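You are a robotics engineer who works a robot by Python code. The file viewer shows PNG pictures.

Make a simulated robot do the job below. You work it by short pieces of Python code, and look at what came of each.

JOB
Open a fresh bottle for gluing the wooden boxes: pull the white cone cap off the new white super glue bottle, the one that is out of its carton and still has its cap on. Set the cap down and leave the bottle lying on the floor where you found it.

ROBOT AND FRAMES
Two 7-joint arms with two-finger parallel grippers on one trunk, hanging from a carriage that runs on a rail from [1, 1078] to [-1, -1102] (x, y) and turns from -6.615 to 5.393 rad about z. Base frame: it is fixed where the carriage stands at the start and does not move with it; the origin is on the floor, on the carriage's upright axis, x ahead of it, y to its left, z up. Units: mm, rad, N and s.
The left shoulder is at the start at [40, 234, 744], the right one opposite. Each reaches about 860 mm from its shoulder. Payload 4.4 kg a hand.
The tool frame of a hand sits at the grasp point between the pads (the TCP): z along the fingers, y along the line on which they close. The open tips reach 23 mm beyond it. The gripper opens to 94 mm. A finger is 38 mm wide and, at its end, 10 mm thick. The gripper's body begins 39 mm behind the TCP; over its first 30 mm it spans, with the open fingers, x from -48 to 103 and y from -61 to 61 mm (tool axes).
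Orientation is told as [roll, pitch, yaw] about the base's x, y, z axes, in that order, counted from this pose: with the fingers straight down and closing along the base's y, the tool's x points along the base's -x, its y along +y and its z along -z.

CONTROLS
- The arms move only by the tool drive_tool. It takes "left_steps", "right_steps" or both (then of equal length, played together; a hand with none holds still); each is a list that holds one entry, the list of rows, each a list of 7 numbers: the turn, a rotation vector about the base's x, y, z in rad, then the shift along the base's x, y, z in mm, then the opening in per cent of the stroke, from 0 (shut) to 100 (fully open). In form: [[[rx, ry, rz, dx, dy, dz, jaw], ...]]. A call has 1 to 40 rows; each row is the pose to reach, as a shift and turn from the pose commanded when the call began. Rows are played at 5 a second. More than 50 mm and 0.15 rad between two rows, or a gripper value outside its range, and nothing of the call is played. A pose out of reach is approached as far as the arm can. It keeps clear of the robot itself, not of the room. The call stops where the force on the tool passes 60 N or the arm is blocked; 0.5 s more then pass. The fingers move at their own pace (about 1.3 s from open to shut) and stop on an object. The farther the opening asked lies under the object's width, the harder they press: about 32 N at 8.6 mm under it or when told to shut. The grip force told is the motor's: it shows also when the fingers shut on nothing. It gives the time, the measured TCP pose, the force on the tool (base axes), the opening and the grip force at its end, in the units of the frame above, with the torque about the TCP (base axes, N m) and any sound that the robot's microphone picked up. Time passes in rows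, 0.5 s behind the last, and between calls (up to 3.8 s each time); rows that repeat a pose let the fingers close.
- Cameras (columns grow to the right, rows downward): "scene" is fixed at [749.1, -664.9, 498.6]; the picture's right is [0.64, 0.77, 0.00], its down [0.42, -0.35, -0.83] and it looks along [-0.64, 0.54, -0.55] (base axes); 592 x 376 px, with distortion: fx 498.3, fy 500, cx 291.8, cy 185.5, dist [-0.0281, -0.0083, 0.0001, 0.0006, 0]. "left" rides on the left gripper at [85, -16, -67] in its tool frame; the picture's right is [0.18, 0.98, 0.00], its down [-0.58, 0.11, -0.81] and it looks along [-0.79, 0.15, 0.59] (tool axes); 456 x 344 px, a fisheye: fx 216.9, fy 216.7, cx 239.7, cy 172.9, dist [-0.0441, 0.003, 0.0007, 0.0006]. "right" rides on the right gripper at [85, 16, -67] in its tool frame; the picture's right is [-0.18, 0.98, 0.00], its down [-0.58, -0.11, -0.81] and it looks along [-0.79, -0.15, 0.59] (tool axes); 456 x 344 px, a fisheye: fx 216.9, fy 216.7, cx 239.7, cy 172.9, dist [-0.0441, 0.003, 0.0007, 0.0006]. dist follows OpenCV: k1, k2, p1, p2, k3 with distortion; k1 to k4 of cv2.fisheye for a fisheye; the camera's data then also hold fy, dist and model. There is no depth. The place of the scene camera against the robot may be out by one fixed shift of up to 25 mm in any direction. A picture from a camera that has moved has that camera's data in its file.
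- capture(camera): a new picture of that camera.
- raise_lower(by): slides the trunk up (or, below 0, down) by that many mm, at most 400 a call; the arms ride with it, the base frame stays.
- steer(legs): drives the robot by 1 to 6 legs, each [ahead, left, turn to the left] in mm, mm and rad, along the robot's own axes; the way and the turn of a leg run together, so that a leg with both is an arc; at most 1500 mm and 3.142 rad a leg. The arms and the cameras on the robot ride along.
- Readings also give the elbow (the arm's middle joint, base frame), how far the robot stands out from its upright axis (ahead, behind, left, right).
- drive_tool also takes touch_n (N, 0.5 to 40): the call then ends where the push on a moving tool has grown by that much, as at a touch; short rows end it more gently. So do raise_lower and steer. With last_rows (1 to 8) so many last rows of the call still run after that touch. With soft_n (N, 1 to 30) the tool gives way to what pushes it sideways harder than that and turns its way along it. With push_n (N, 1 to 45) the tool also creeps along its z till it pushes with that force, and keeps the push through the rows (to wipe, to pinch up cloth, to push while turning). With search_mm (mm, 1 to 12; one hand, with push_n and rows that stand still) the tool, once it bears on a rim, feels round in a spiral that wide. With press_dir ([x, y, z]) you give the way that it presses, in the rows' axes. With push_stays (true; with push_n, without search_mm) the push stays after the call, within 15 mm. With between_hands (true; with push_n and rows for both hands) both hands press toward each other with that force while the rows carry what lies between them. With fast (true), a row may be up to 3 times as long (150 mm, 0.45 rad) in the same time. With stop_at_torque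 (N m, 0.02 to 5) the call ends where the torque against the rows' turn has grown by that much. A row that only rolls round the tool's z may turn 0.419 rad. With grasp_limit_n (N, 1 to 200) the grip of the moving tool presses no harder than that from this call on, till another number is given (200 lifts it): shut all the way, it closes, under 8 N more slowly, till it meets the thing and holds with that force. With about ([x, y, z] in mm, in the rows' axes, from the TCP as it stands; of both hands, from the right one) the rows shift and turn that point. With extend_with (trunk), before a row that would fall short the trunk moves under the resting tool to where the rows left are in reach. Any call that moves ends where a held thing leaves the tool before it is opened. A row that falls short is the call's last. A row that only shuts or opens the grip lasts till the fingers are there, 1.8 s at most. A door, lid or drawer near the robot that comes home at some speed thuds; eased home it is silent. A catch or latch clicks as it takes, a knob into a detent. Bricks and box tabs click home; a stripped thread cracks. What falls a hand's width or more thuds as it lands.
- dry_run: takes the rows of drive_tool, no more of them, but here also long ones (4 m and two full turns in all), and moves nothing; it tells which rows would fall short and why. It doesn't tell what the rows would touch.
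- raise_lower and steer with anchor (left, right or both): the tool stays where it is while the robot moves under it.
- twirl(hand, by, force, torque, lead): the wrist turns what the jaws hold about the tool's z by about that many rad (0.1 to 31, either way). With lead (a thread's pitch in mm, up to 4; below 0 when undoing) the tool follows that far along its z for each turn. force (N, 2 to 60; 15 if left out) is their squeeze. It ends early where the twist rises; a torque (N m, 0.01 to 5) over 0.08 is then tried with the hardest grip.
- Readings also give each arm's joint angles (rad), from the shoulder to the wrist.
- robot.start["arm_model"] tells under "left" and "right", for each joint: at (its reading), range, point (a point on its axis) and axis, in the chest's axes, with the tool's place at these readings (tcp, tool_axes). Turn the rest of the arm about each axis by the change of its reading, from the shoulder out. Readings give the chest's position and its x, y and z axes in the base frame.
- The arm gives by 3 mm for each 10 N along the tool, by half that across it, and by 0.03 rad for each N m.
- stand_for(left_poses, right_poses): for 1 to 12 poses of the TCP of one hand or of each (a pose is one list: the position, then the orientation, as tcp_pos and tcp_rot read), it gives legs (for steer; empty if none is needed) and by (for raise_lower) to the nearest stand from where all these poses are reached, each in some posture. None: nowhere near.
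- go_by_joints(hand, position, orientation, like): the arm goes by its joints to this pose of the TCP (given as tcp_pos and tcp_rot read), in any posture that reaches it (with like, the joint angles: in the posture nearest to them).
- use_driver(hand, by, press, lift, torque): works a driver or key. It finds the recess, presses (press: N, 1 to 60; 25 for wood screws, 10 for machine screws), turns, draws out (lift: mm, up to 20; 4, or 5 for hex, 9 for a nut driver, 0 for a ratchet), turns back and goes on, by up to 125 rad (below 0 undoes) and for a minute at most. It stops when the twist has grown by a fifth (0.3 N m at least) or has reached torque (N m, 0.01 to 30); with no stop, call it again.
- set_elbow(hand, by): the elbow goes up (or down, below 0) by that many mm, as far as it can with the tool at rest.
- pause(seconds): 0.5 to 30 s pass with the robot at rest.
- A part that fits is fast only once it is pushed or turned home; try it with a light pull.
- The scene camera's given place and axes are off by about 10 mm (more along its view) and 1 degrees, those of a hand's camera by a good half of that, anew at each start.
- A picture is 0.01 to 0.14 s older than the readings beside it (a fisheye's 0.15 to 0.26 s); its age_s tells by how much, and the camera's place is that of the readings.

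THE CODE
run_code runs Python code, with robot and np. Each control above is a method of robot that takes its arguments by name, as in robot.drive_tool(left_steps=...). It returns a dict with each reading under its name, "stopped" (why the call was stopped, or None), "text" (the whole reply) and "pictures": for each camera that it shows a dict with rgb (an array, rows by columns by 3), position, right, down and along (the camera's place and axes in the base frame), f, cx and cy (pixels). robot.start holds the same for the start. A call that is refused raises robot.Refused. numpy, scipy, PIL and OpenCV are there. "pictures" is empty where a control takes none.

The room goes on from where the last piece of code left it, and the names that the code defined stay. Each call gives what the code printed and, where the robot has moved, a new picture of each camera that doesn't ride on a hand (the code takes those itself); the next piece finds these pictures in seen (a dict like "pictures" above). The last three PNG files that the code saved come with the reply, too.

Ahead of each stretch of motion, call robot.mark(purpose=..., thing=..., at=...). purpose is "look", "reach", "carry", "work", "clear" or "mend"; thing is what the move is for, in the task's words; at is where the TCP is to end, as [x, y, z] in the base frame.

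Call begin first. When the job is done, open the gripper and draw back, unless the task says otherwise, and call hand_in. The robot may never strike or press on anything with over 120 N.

Request:
begin()

```text
The code runs in /workdir/runs/start0.
time_s: 0.0
left_tcp_pos: [306.4, -49.8, 219.1]
left_tcp_rot: [-0.001, 0.001, 0.0]
left_wrist_force: [0.7, -0.8, -0.2]
left_torque: [0.03, 0.01, -0.04]
left_finger_gap: 94.0
left_grasp_force: 0.0
left_joint angles: [-0.01, -0.134, -0.712, 1.606, -0.11, -1.686, 0.703]
left_elbow: [59.7, 163.8, 376.3]
right_tcp_pos: [346.1, -485.4, 266.8]
right_tcp_rot: [-0.003, 0.0, 0.0]
right_wrist_force: [-0.1, -0.5, 0.3]
right_torque: [0.01, -0.01, 0.04]
right_finger_gap: 94.0
right_grasp_force: 0.0
right_joint angles: [-0.164, 0.913, -0.148, 1.717, 0.864, -1.386, 0.209]
right_elbow: [33.4, -528.4, 507.1]
trunk travel left (down, up): [-41.0, 729.0]
robot x, y, heading: [0.9, -1.0, -0.0]
stands out: [395.0, 94.0, 299.0, 605.0]
chest position: [1.1, 0.4, 743.8]
chest axes: [[1.0, 0.0, 0.0], [0.0, 1.0, 0.0], [0.0, 0.0, 1.0]]
at 0 s; pictures: scene
```

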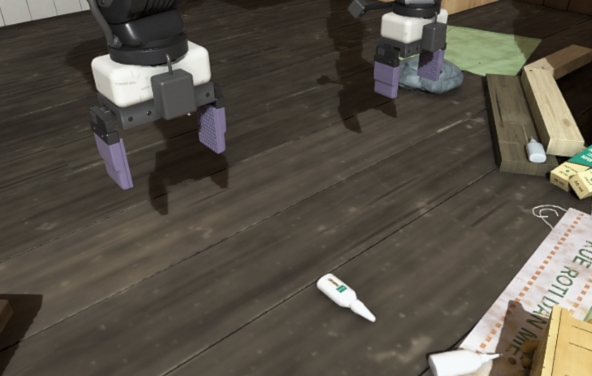

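```python
from PIL import Image
import cv2
print(robot.start.keys())
print(robot.start['arm_model'])
P={}
for c in ['scene','left','right']:
    r=robot.capture(camera=c)
    p=r['pictures'][c]; P[c]=p
    print(c,{k:v for k,v in p.items() if k!='rgb'})
    im=Image.fromarray(p['rgb']); im=im.resize((im.width*3,im.height*3),Image.LANCZOS); im.save(f'{c}.png')
```

```text
dict_keys(['stopped', 'text', 'time_s', 'left_tcp_pos', 'left_tcp_rot', 'left_wrist_force', 'left_torque', 'left_finger_gap', 'left_grasp_force', 'left_joint angles', 'left_elbow', 'right_tcp_pos', 'right_tcp_rot', 'right_wrist_force', 'right_torque', 'right_finger_gap', 'right_grasp_force', 'right_joint angles', 'right_elbow', 'trunk travel left (down, up)', 'robot x, y, heading', 'stands out', 'chest position', 'chest axes', 'pictures', 'arm_model'])
{'left': {'at': [-0.01117, -0.13422, -0.71279, 1.60658, -0.10943, -1.68546, 0.70372], 'range': [[-1.15192, 2.96706], [-0.40143, 2.56563], [-2.56563, 2.56563], [0.03491, 2.51327], [-2.86234, 2.86234], [-2.00713, 2.00713], [-3.00197, 3.00197]], 'point': [[40.0, 161.4, 0.0], [40.0, 234.3, 0.0], [38.8, 219.3, -111.3], [59.5, 164.0, -368.6], [138.9, 92.1, -387.6], [306.6, -50.2, -362.3], [306.6, -50.2, -417.3]], 'axis': [[0.0, -1.0, 0.0], [0.9999, 0.0, -0.0112], [0.0111, 0.1338, 0.9909], [-0.6527, -0.7498, 0.1086], [-0.7574, 0.6428, -0.1144], [-0.6471, -0.7624, 0.0001], [0.0, 0.0001, 1.0]], 'slides': [False, False, False, False, False, False, False], 'tcp': [306.6, -50.2, -524.3], 'tool_axes': [[-1.0, 0.0, 0.0], [0.0, 1.0, -0.0001], [0.0, -0.0001, -1.0]]}, 'right': {'at': [-0.16371, 0.91193, -0.14748, 1.7181, 0.86324, -1.38562, 0.20961], 'range': [[-1.15192, 2.96706], [-0.40143, 2.56563], [-2.56563, 2.56563], [0.03491, 2.51327], [-2.86234, 2.86234], [-2.00713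, 2.00713], [-3.00197, 3.00197]], 'point': [[40.0, -161.4, 0.0], [40.0, -234.4, 0.0], [28.8, -323.2, -67.8], [32.6, -527.7, -234.8], [134.0, -530.3, -273.9], [346.8, -485.0, -314.7], [346.8, -485.0, -369.7]], 'axis': [[0.0, -1.0, 0.0], [-0.9866, 0.0, 0.163], [-0.0998, -0.7907, -0.604], [0.2725, -0.6055, 0.7477], [0.9612, 0.2051, -0.1843], [0.2088, -0.9779, 0.0012], [0.0, -0.0012, -1.0]], 'slides': [False, False, False, False, False, False, False], 'tcp': [346.8, -485.2, -476.7], 'tool_axes': [[-1.0, -0.0007, 0.0], [-0.0007, 1.0, -0.0012], [0.0, -0.0012, -1.0]]}}
scene {'position': array([ 749.1, -664.9,  498.6]), 'right': array([0.6422, 0.7665, 0.    ]), 'down': array([ 0.4222, -0.3537, -0.8346]), 'along': array([-0.6398,  0.536 , -0.5508]), 'f': 498.3, 'cx': 291.8, 'cy': 185.5, 'fy': 500.0, 'dist': array([-0.0281, -0.0083,  0.0001,  0.0006,  0.    ]), 'model': 'radial', 'age_s': 0.114}
left {'position': array([222.9, -65.1, 286.8]), 'right': array([-1.841e-01,  9.829e-01, -5.000e-04]), 'down': array([0.5822, 0.1094, 0.8057]), 'along': array([ 0.7919,  0.148 , -0.5924]), 'f': 216.9, 'cx': 239.7, 'cy': 172.9, 'fy': 216.7, 'dist': array([-0.0441,  0.003 ,  0.0007,  0.0006]), 'model': 'fisheye', 'age_s': 0.226}
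right {'position': array([ 262.1, -469.2,  334.8]), 'right': array([ 0.1823,  0.9832, -0.0012]), 'down': array([ 0.5813, -0.1068,  0.8067]), 'along': array([ 0.793 , -0.1477, -0.591 ]), 'f': 216.9, 'cx': 239.7, 'cy': 172.9, 'fy': 216.7, 'dist': array([-0.0441,  0.003 ,  0.0007,  0.0006]), 'model': 'fisheye', 'age_s': 0.256}
at 0 s; pictures: scene.png, left.png, right.png
```

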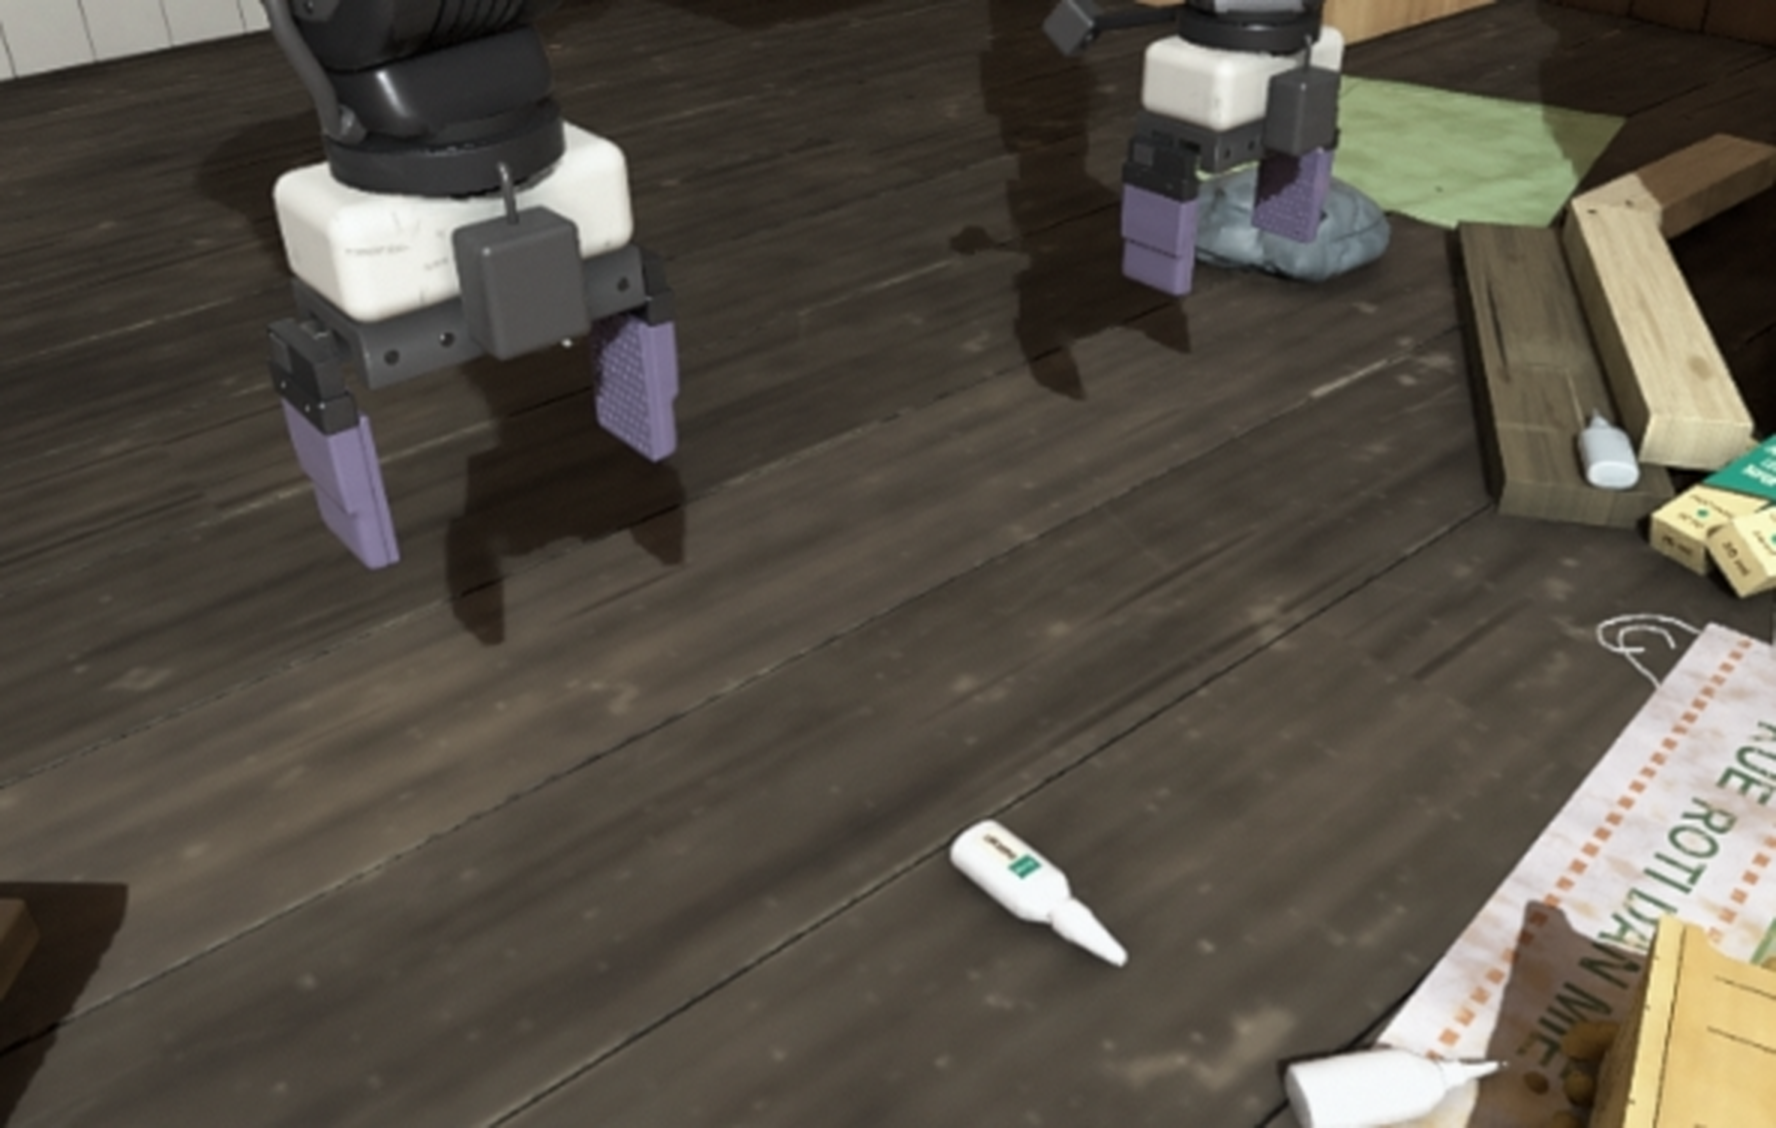

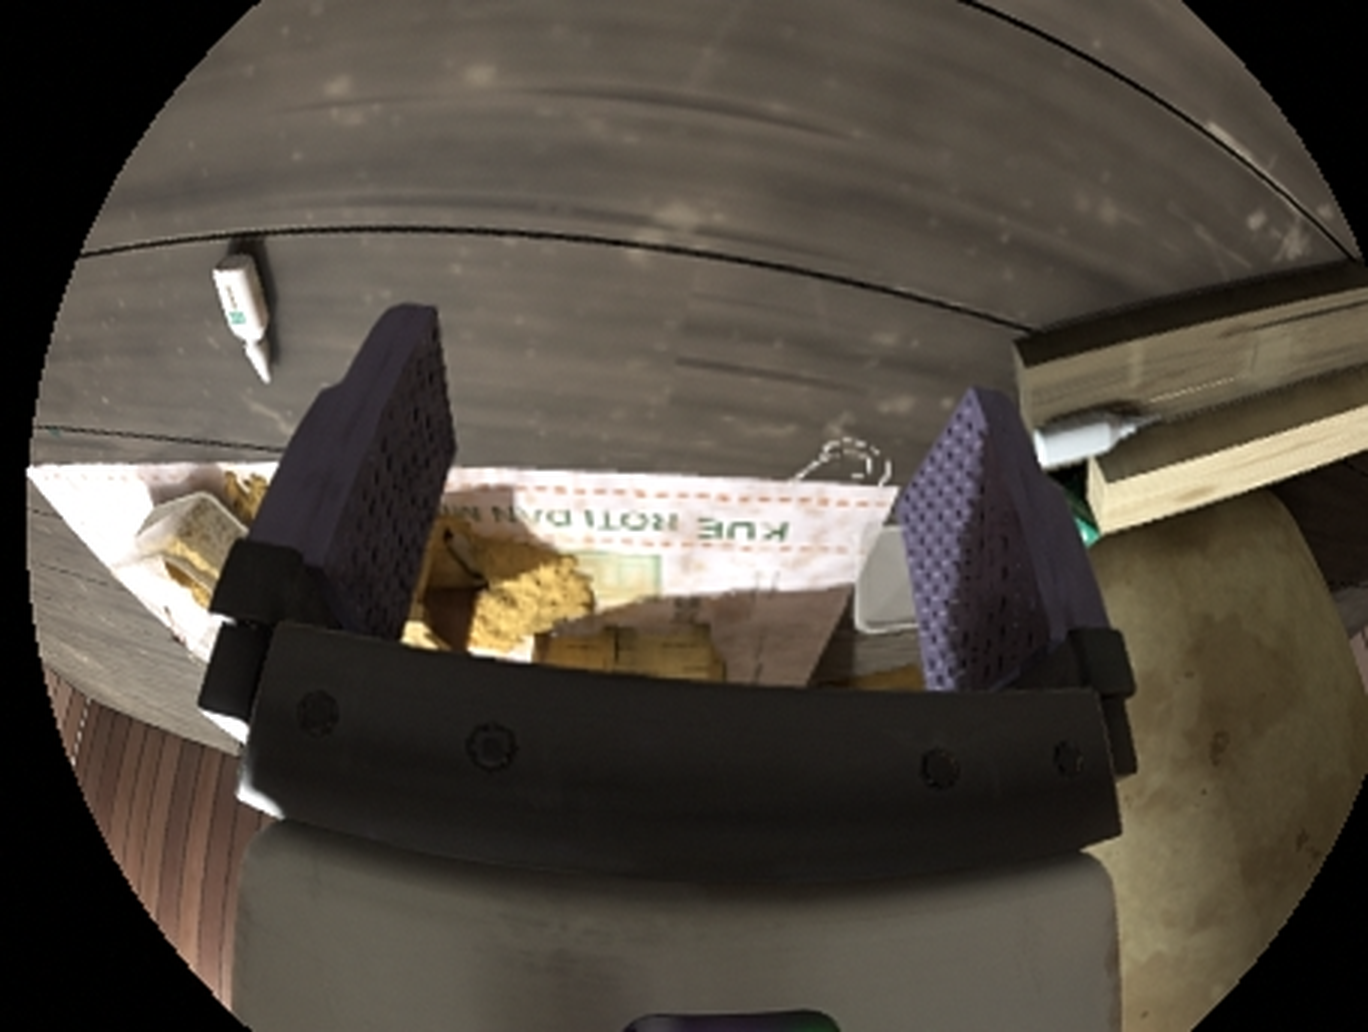

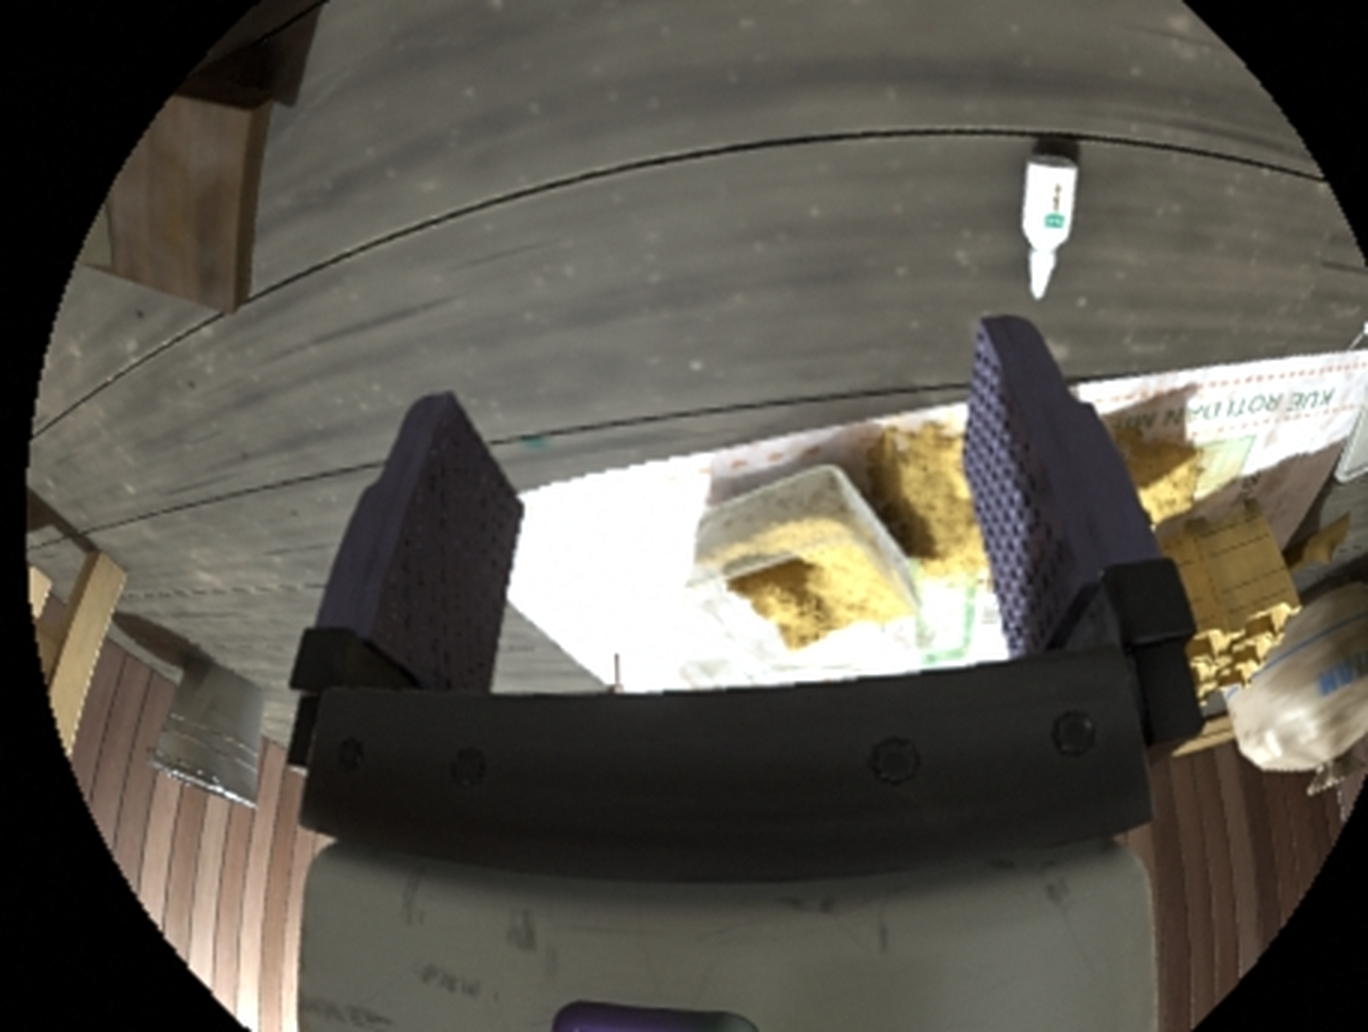

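```python
from scipy.spatial.transform import Rotation as Rot
def KD(p): return np.array([[p['f'],0,p['cx']],[0,p['fy'],p['cy']],[0,0,1.]]), np.array(p['dist'],float)
def Rc(p): return np.array([p['right'],p['down'],p['along']]).T
def ray(p,u,v):
    K,D=KD(p); pt=np.array([[[u,v]]],float)
    if p['model']=='fisheye': n=cv2.fisheye.undistortPoints(pt,K,D.reshape(4,1))[0,0]
    else: n=cv2.undistortPoints(pt,K,D)[0,0]
    d=Rc(p)@np.array([n[0],n[1],1.]); return d/np.linalg.norm(d)
def onz(p,u,v,z):
    d=ray(p,u,v); o=np.array(p['position']); return o+d*(z-o[2])/d[2]
def proj(p,X):
    K,D=KD(p); X=np.atleast_2d(np.array(X,float)); c=(X-p['position'])@Rc(p)
    if p['model']=='fisheye':
        r=np.hypot(c[:,0],c[:,1]); th=np.arctan2(r,c[:,2]); td=th*(1+D[0]*th**2+D[1]*th**4+D[2]*th**6+D[3]*th**8)
        return np.c_[K[0,0]*td*c[:,0]/r+K[0,2],K[1,1]*td*c[:,1]/r+K[1,2]]
    return cv2.projectPoints(c,np.zeros(3),np.zeros(3),K,D)[0][:,0]
def tri(obs):
    A=np.zeros((3,3));b=np.zeros(3)
    for p,u,v in obs:
        d=ray(p,u,v);M=np.eye(3)-np.outer(d,d);A+=M;b+=M@p['position']
    X=np.linalg.solve(A,b)
    return X,[np.linalg.norm(np.cross(ray(p,u,v),X-p['position'])) for p,u,v in obs]
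def crop(p,box,s,name,pts=None):
    from PIL import ImageDraw
    im=Image.fromarray(p['rgb']).crop(box); im=im.resize((im.width*s,im.height*s),Image.BICUBIC)
    d=ImageDraw.Draw(im)
    st=10 if s>=6 else 20
    for x in range((box[0]//st+1)*st,box[2],st):
        X=(x-box[0]+.5)*s; d.line([X,0,X,8],fill='yellow'); d.text((X+2,8),str(x),fill='yellow')
    for y in range((box[1]//st+1)*st,box[3],st):
        Y=(y-box[1]+.5)*s; d.line([0,Y,8,Y],fill='yellow'); d.text((10,Y-4),str(y),fill='yellow')
    if pts is not None:
        for u,v in pts:
            X=(u-box[0]+.5)*s;Y=(v-box[1]+.5)*s; d.ellipse([X-2,Y-2,X+2,Y+2],fill='red')
    im.save(name)
crop(P['scene'],(305,262,390,332),12,'a.png')
crop(P['left'],(55,72,115,137),12,'b.png')
crop(P['right'],(320,40,380,110),12,'c.png')
```

```text
at 0 s; pictures: a.png, b.png, c.png
```

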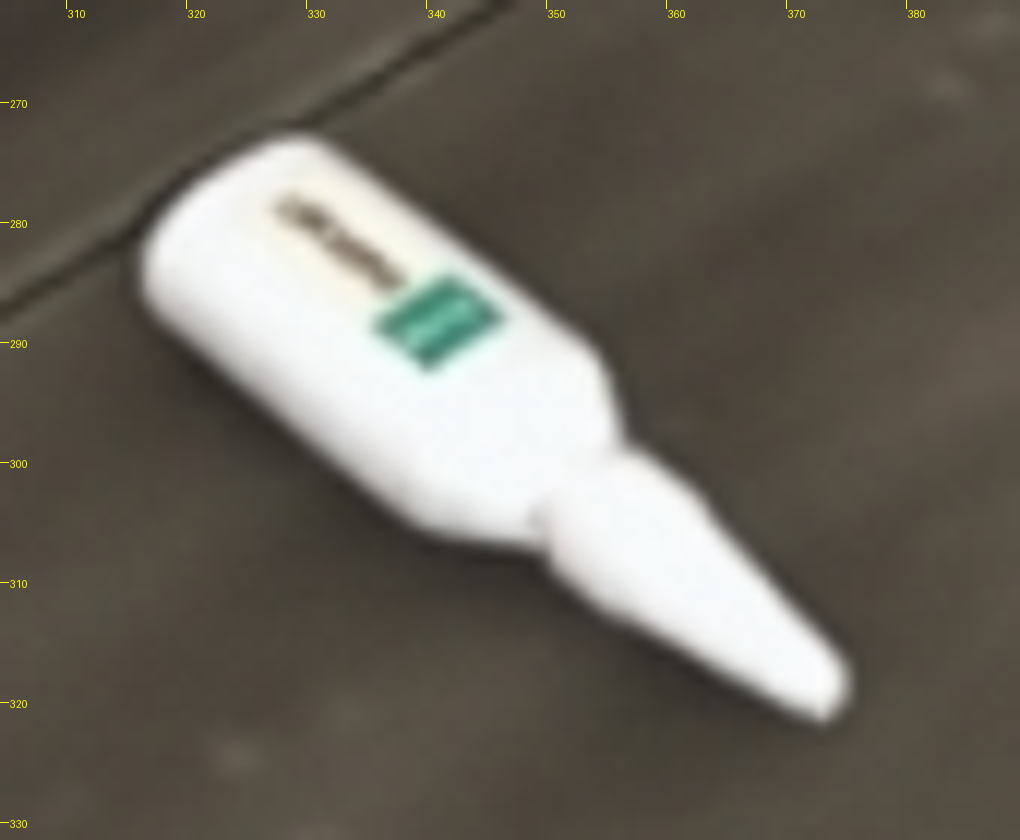

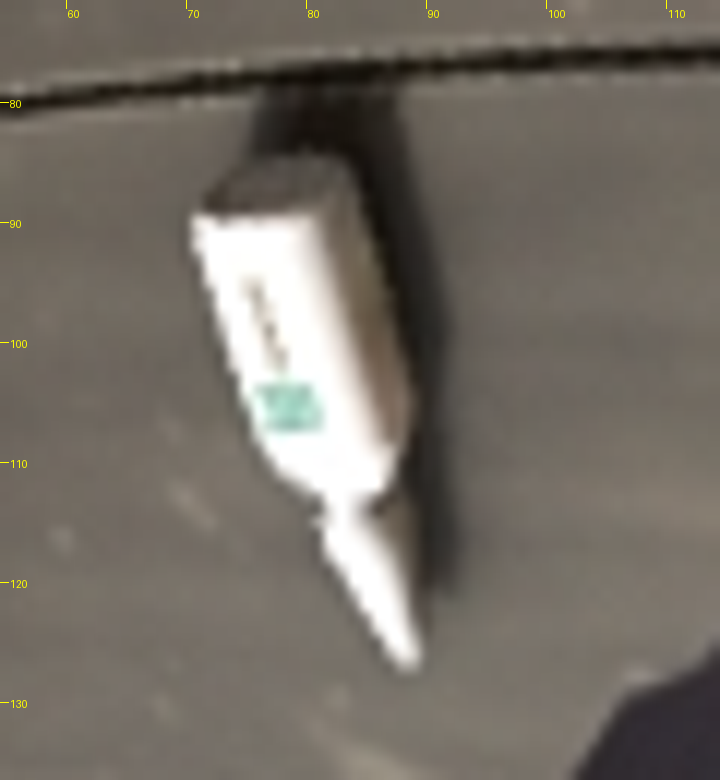

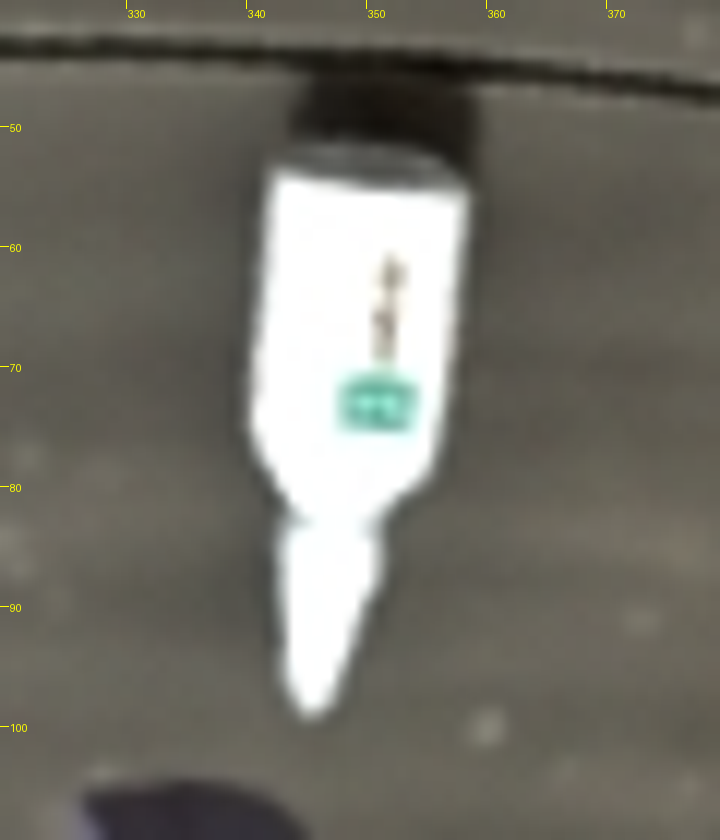

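```python
S,L,Rr=P['scene'],P['left'],P['right']
F={'tip':[(374,319.3),(88.5,126.7),(345.4,98.8)],
'label':[(341.2,288.3),(78.5,105.3),(351,73)],
'neck':[(353,302.8),(84.7,113.3),(347.1,83)],
'base':[(322.5,280.5),(77.3,87.3),(350.4,53.3)]}
for k,v in F.items():
    o=[(p,*uv) for p,uv in zip((S,L,Rr),v)]
    print(k,'all',*[np.round(x,1) for x in tri(o)],'LR',*[np.round(x,1) for x in tri(o[1:])])
    z=19 if k=='label' else 9.5
    print('   ',[np.round(onz(*oo,z),1) for oo in o])
# widths
for a,b,p in [((341.3,63),(357.7,64),Rr),((342.7,86),(351.5,86),Rr),((343.2,96),(347.7,96),Rr),((326,295.8),(339,279.2),S),((353.3,310.7),(361,301.2),S),((371.7,321.3),(375.2,316.7),S),((73.3,100),(87,98),L)]:
    X=onz(p,(a[0]+b[0])/2,(a[1]+b[1])/2,9.5); print(np.linalg.norm(ray(p,*a)-ray(p,*b))*np.linalg.norm(X-p['position']),X)
print('others',onz(S,440,363,10),onz(S,498,355,10),onz(S,460,349,0),onz(S,570,208,0),onz(S,555,306,60),onz(S,555,306,100))
```

```text
tip all [ 489.3 -314.1   19.5] [0.2 2.4 2.3] LR [ 489.4 -314.2   19.3] [2.3 2.3]
    [array([ 483.7, -306.4,    9.5]), array([ 495.9, -322.2,    9.5]), array([ 499.4, -308.3,    9.5])]
label all [ 429.4 -313.2   26.9] [0.5 2.3 1.9] LR [ 429.1 -313.3   27.1] [2.1 2.1]
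    [array([ 424.5, -307. ,   19. ]), array([ 432.8, -320.3,   19. ]), array([ 435.9, -308.4,   19. ])]
neck all [ 454.4 -313.6   18.9] [1.5 2.  2.4] LR [ 456.2 -313.6   17. ] [1.8 1.8]
    [array([ 446.9, -306.6,    9.5]), array([ 460.2, -319.8,    9.5]), array([ 462.9, -309.2,    9.5])]
base all [ 396.2 -313.1   16.4] [1.1 1.2 2. ] LR [ 396.4 -312.5   16.7] [1.5 1.5]
    [array([ 390.7, -309.2,    9.5]), array([ 399.2, -318.6,    9.5]), array([ 401.1, -308.4,    9.5])]
29.899105992610455 [ 421.48128857 -308.52318695    9.5       ]
17.199834950078685 [ 469.58614192 -308.43471058    9.5       ]
9.069456513610037 [ 492.69952151 -309.09823934    9.5       ]
28.51806308049402 [ 409.32020085 -307.92842596    9.5       ]
15.883473495890943 [ 454.21601787 -306.44177412    9.5       ]
7.294118265768944 [ 482.93707463 -306.57854119    9.5       ]
28.38120541195637 [ 425.51572932 -319.85179689    9.5       ]
others [ 578.1865002 -297.1372975   10.       ] [ 616.07421252 -235.48077117   10.        ] [ 578.24446649 -254.21212288    0.        ] [529.79910068 141.15895269   0.        ] [ 635.91439514 -165.35928484   60.        ] [ 646.23683972 -210.9170336   100.        ]
at 0 s; pictures: none, as the robot has not moved
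```

```python
def avgcap(c,n=6):
    ps=[robot.capture(camera=c)['pictures'][c] for i in range(n)]
    p=dict(ps[-1]); p['rgb']=np.mean([q['rgb'].astype(float) for q in ps],0).round().astype(np.uint8); return p
P0={c:avgcap(c) for c in ['scene','left','right']}
R0=np.diag([-1.,1,-1])
def toolR(rpy): return Rot.from_euler('xyz',rpy).as_matrix()@R0
def pose(r,h): return np.array(r[h+'_tcp_pos'],float),toolR(r[h+'_tcp_rot'])
def fingpts(r,h):
    t,R=pose(r,h); g=r[h+'_finger_gap']/2
    return np.array([t+R@np.array([x,s*(g+dy),z]) for s in(-1,1) for x in(-19,19) for dy,z in((0,23),(10,23),(0,0),(0,-23))])
def gam(p,g=0.55):
    q=dict(p); q['rgb']=(255*(p['rgb']/255.)**g).astype(np.uint8); return q
st=robot.start
crop(gam(P0['scene'],.8),(80,70,240,200),7,'a.png',proj(S,fingpts(st,'right')))
crop(gam(P0['left']),(60,85,400,275),5,'b.png',proj(L,fingpts(st,'left')))
crop(gam(P0['right']),(80,85,420,275),5,'c.png',proj(Rr,fingpts(st,'right')))
```

```text
at 0 s; pictures: a.png, b.png, c.png
```

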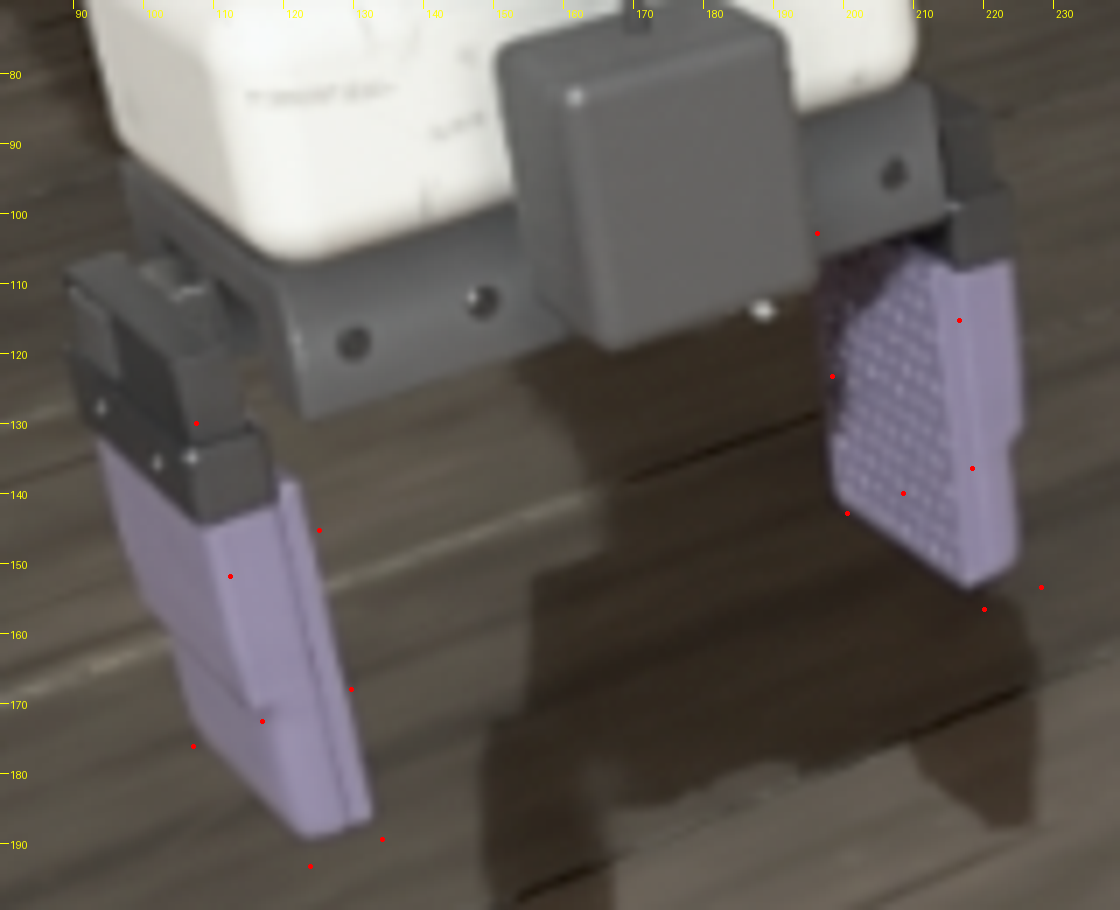

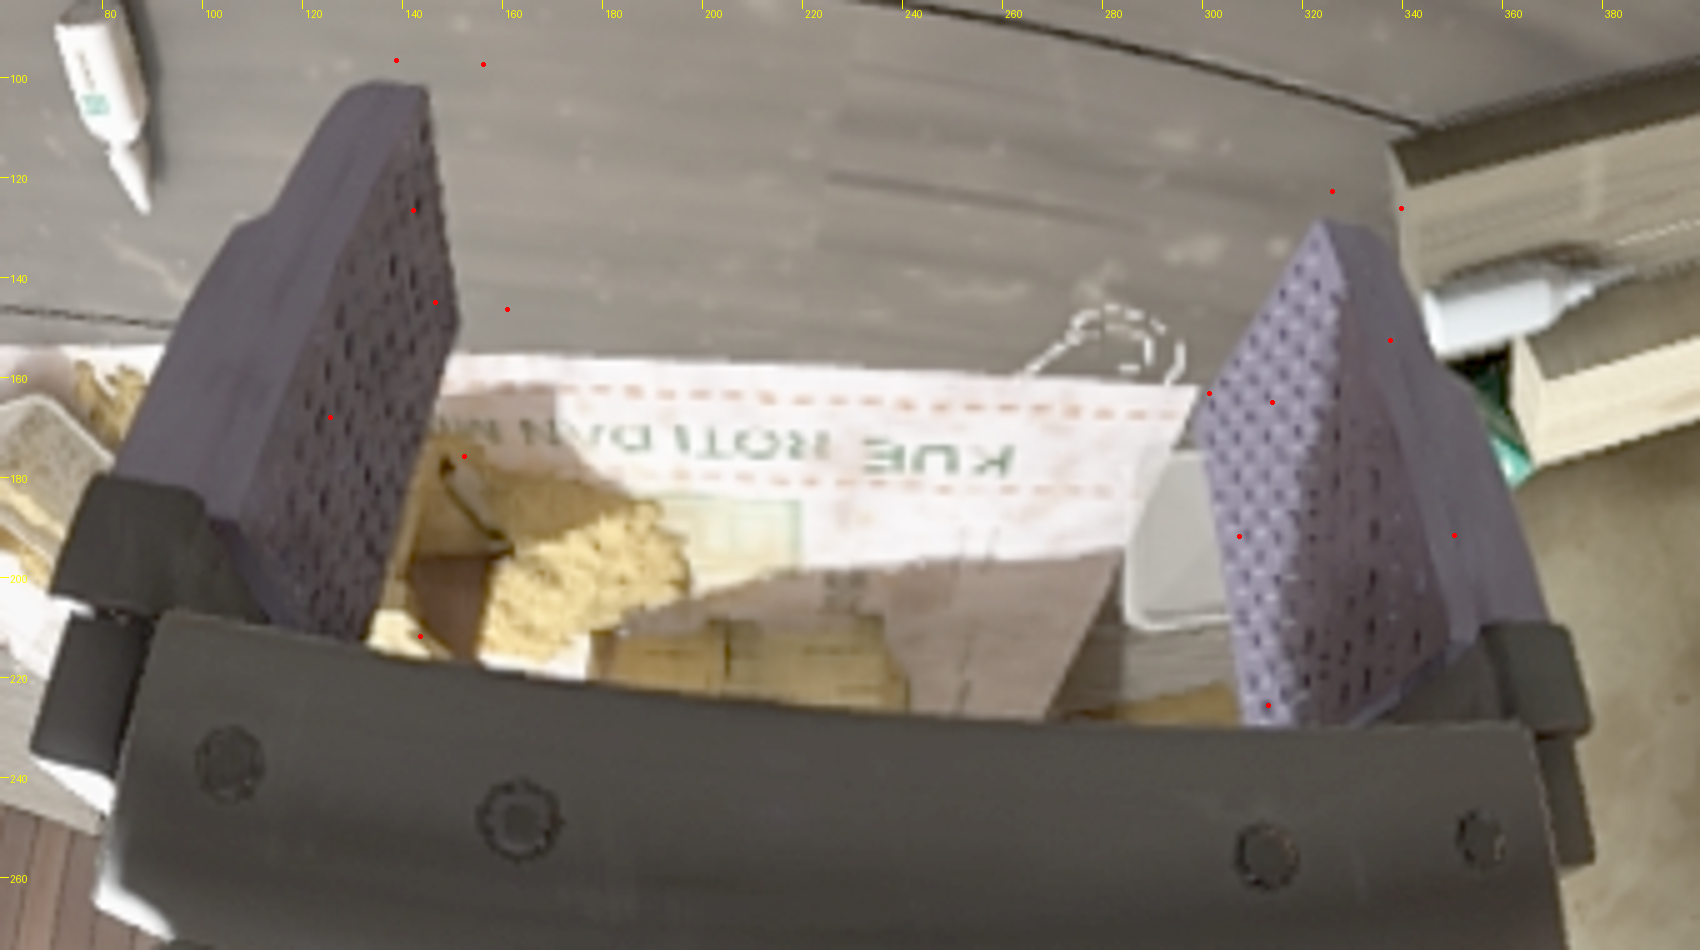

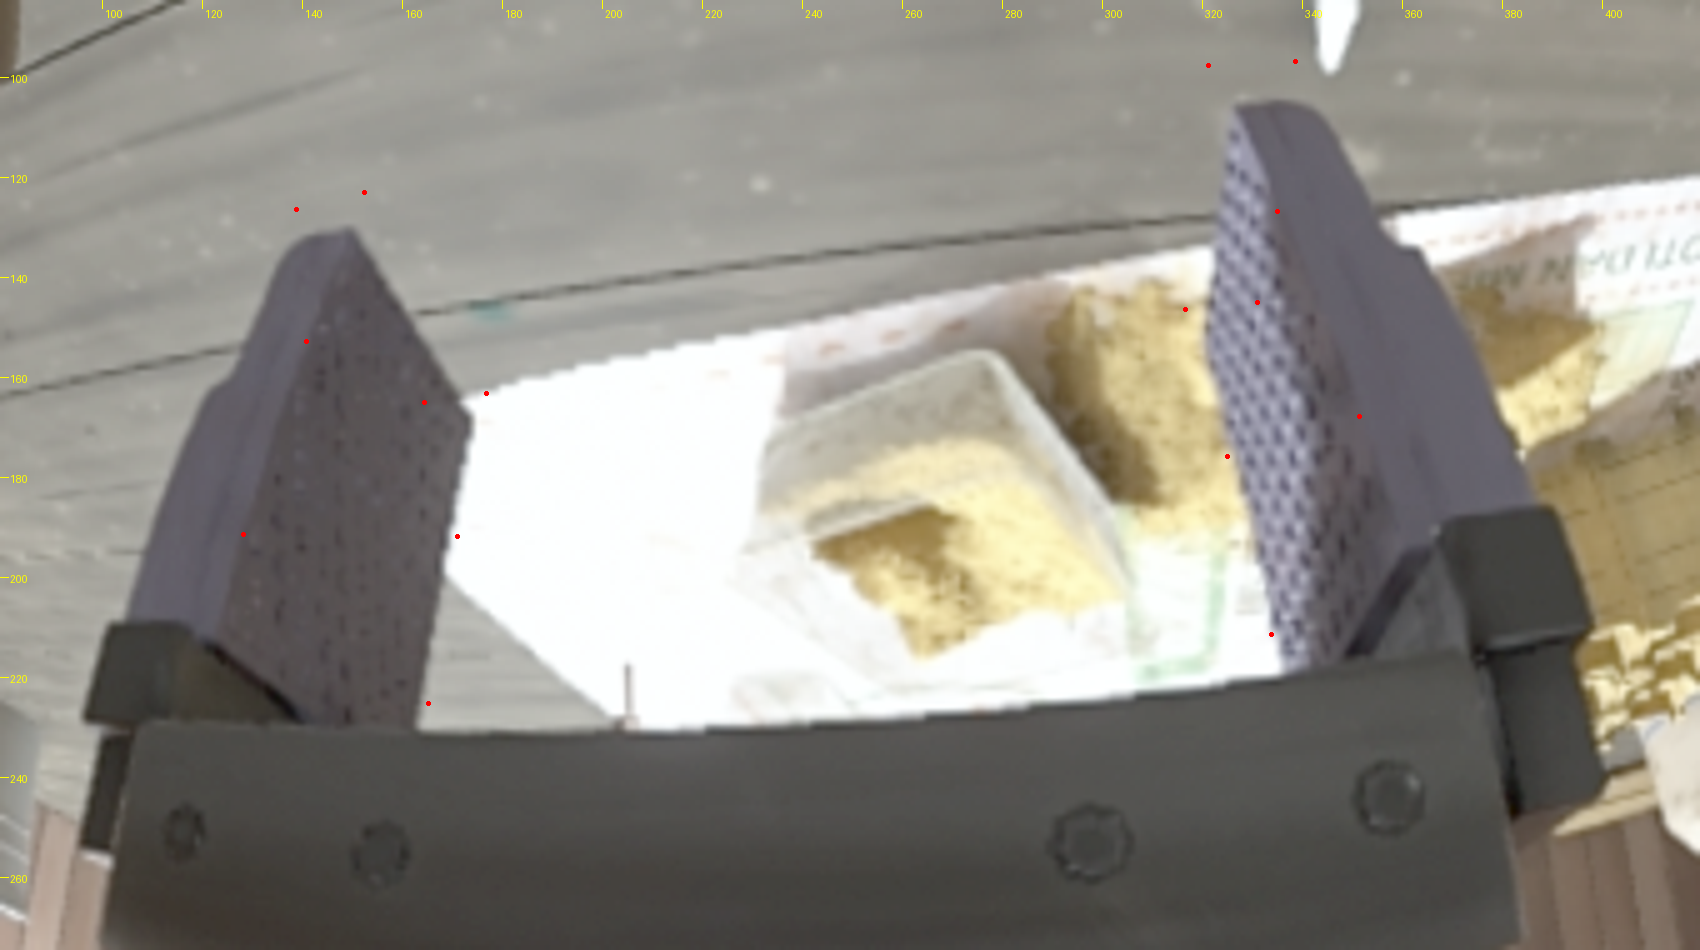

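```python
def ortho(p,x0,x1,y0,y1,s,z=0):
    # image: columns = -y (y1 at left), rows = -x (x1 at top)
    ys=np.arange(y1,y0,-1/s); xs=np.arange(x1,x0,-1/s)
    Y,X=np.meshgrid(ys,xs); W=np.c_[X.ravel(),Y.ravel(),np.full(X.size,z)]
    uv=proj(p,W).astype(np.float32).reshape(*X.shape,2)
    return cv2.remap(p['rgb'],uv[...,0],uv[...,1],cv2.INTER_CUBIC)
from PIL import ImageDraw
def saveortho(p,b,s,name,z=0):
    im=Image.fromarray(ortho(p,*b,s,z)); d=ImageDraw.Draw(im)
    stp=50 if s<5 else 10
    for y in range(int(b[2]//stp+1)*stp,int(b[3]),stp): d.line([(b[3]-y)*s,0,(b[3]-y)*s,8],fill='yellow'); d.text(((b[3]-y)*s+2,8),str(y),fill='yellow')
    for x in range(int(b[0]//stp+1)*stp,int(b[1]),stp): d.line([0,(b[1]-x)*s,8,(b[1]-x)*s],fill='yellow'); d.text((10,(b[1]-x)*s-4),str(x),fill='yellow')
    im.save(name)
for c,n in zip(['scene','left','right'],'abc'): saveortho(gam(P0[c],.8),(220,650,-600,150),2,n+'.png')
```

```text
at 0 s; pictures: a.png, b.png, c.png
```

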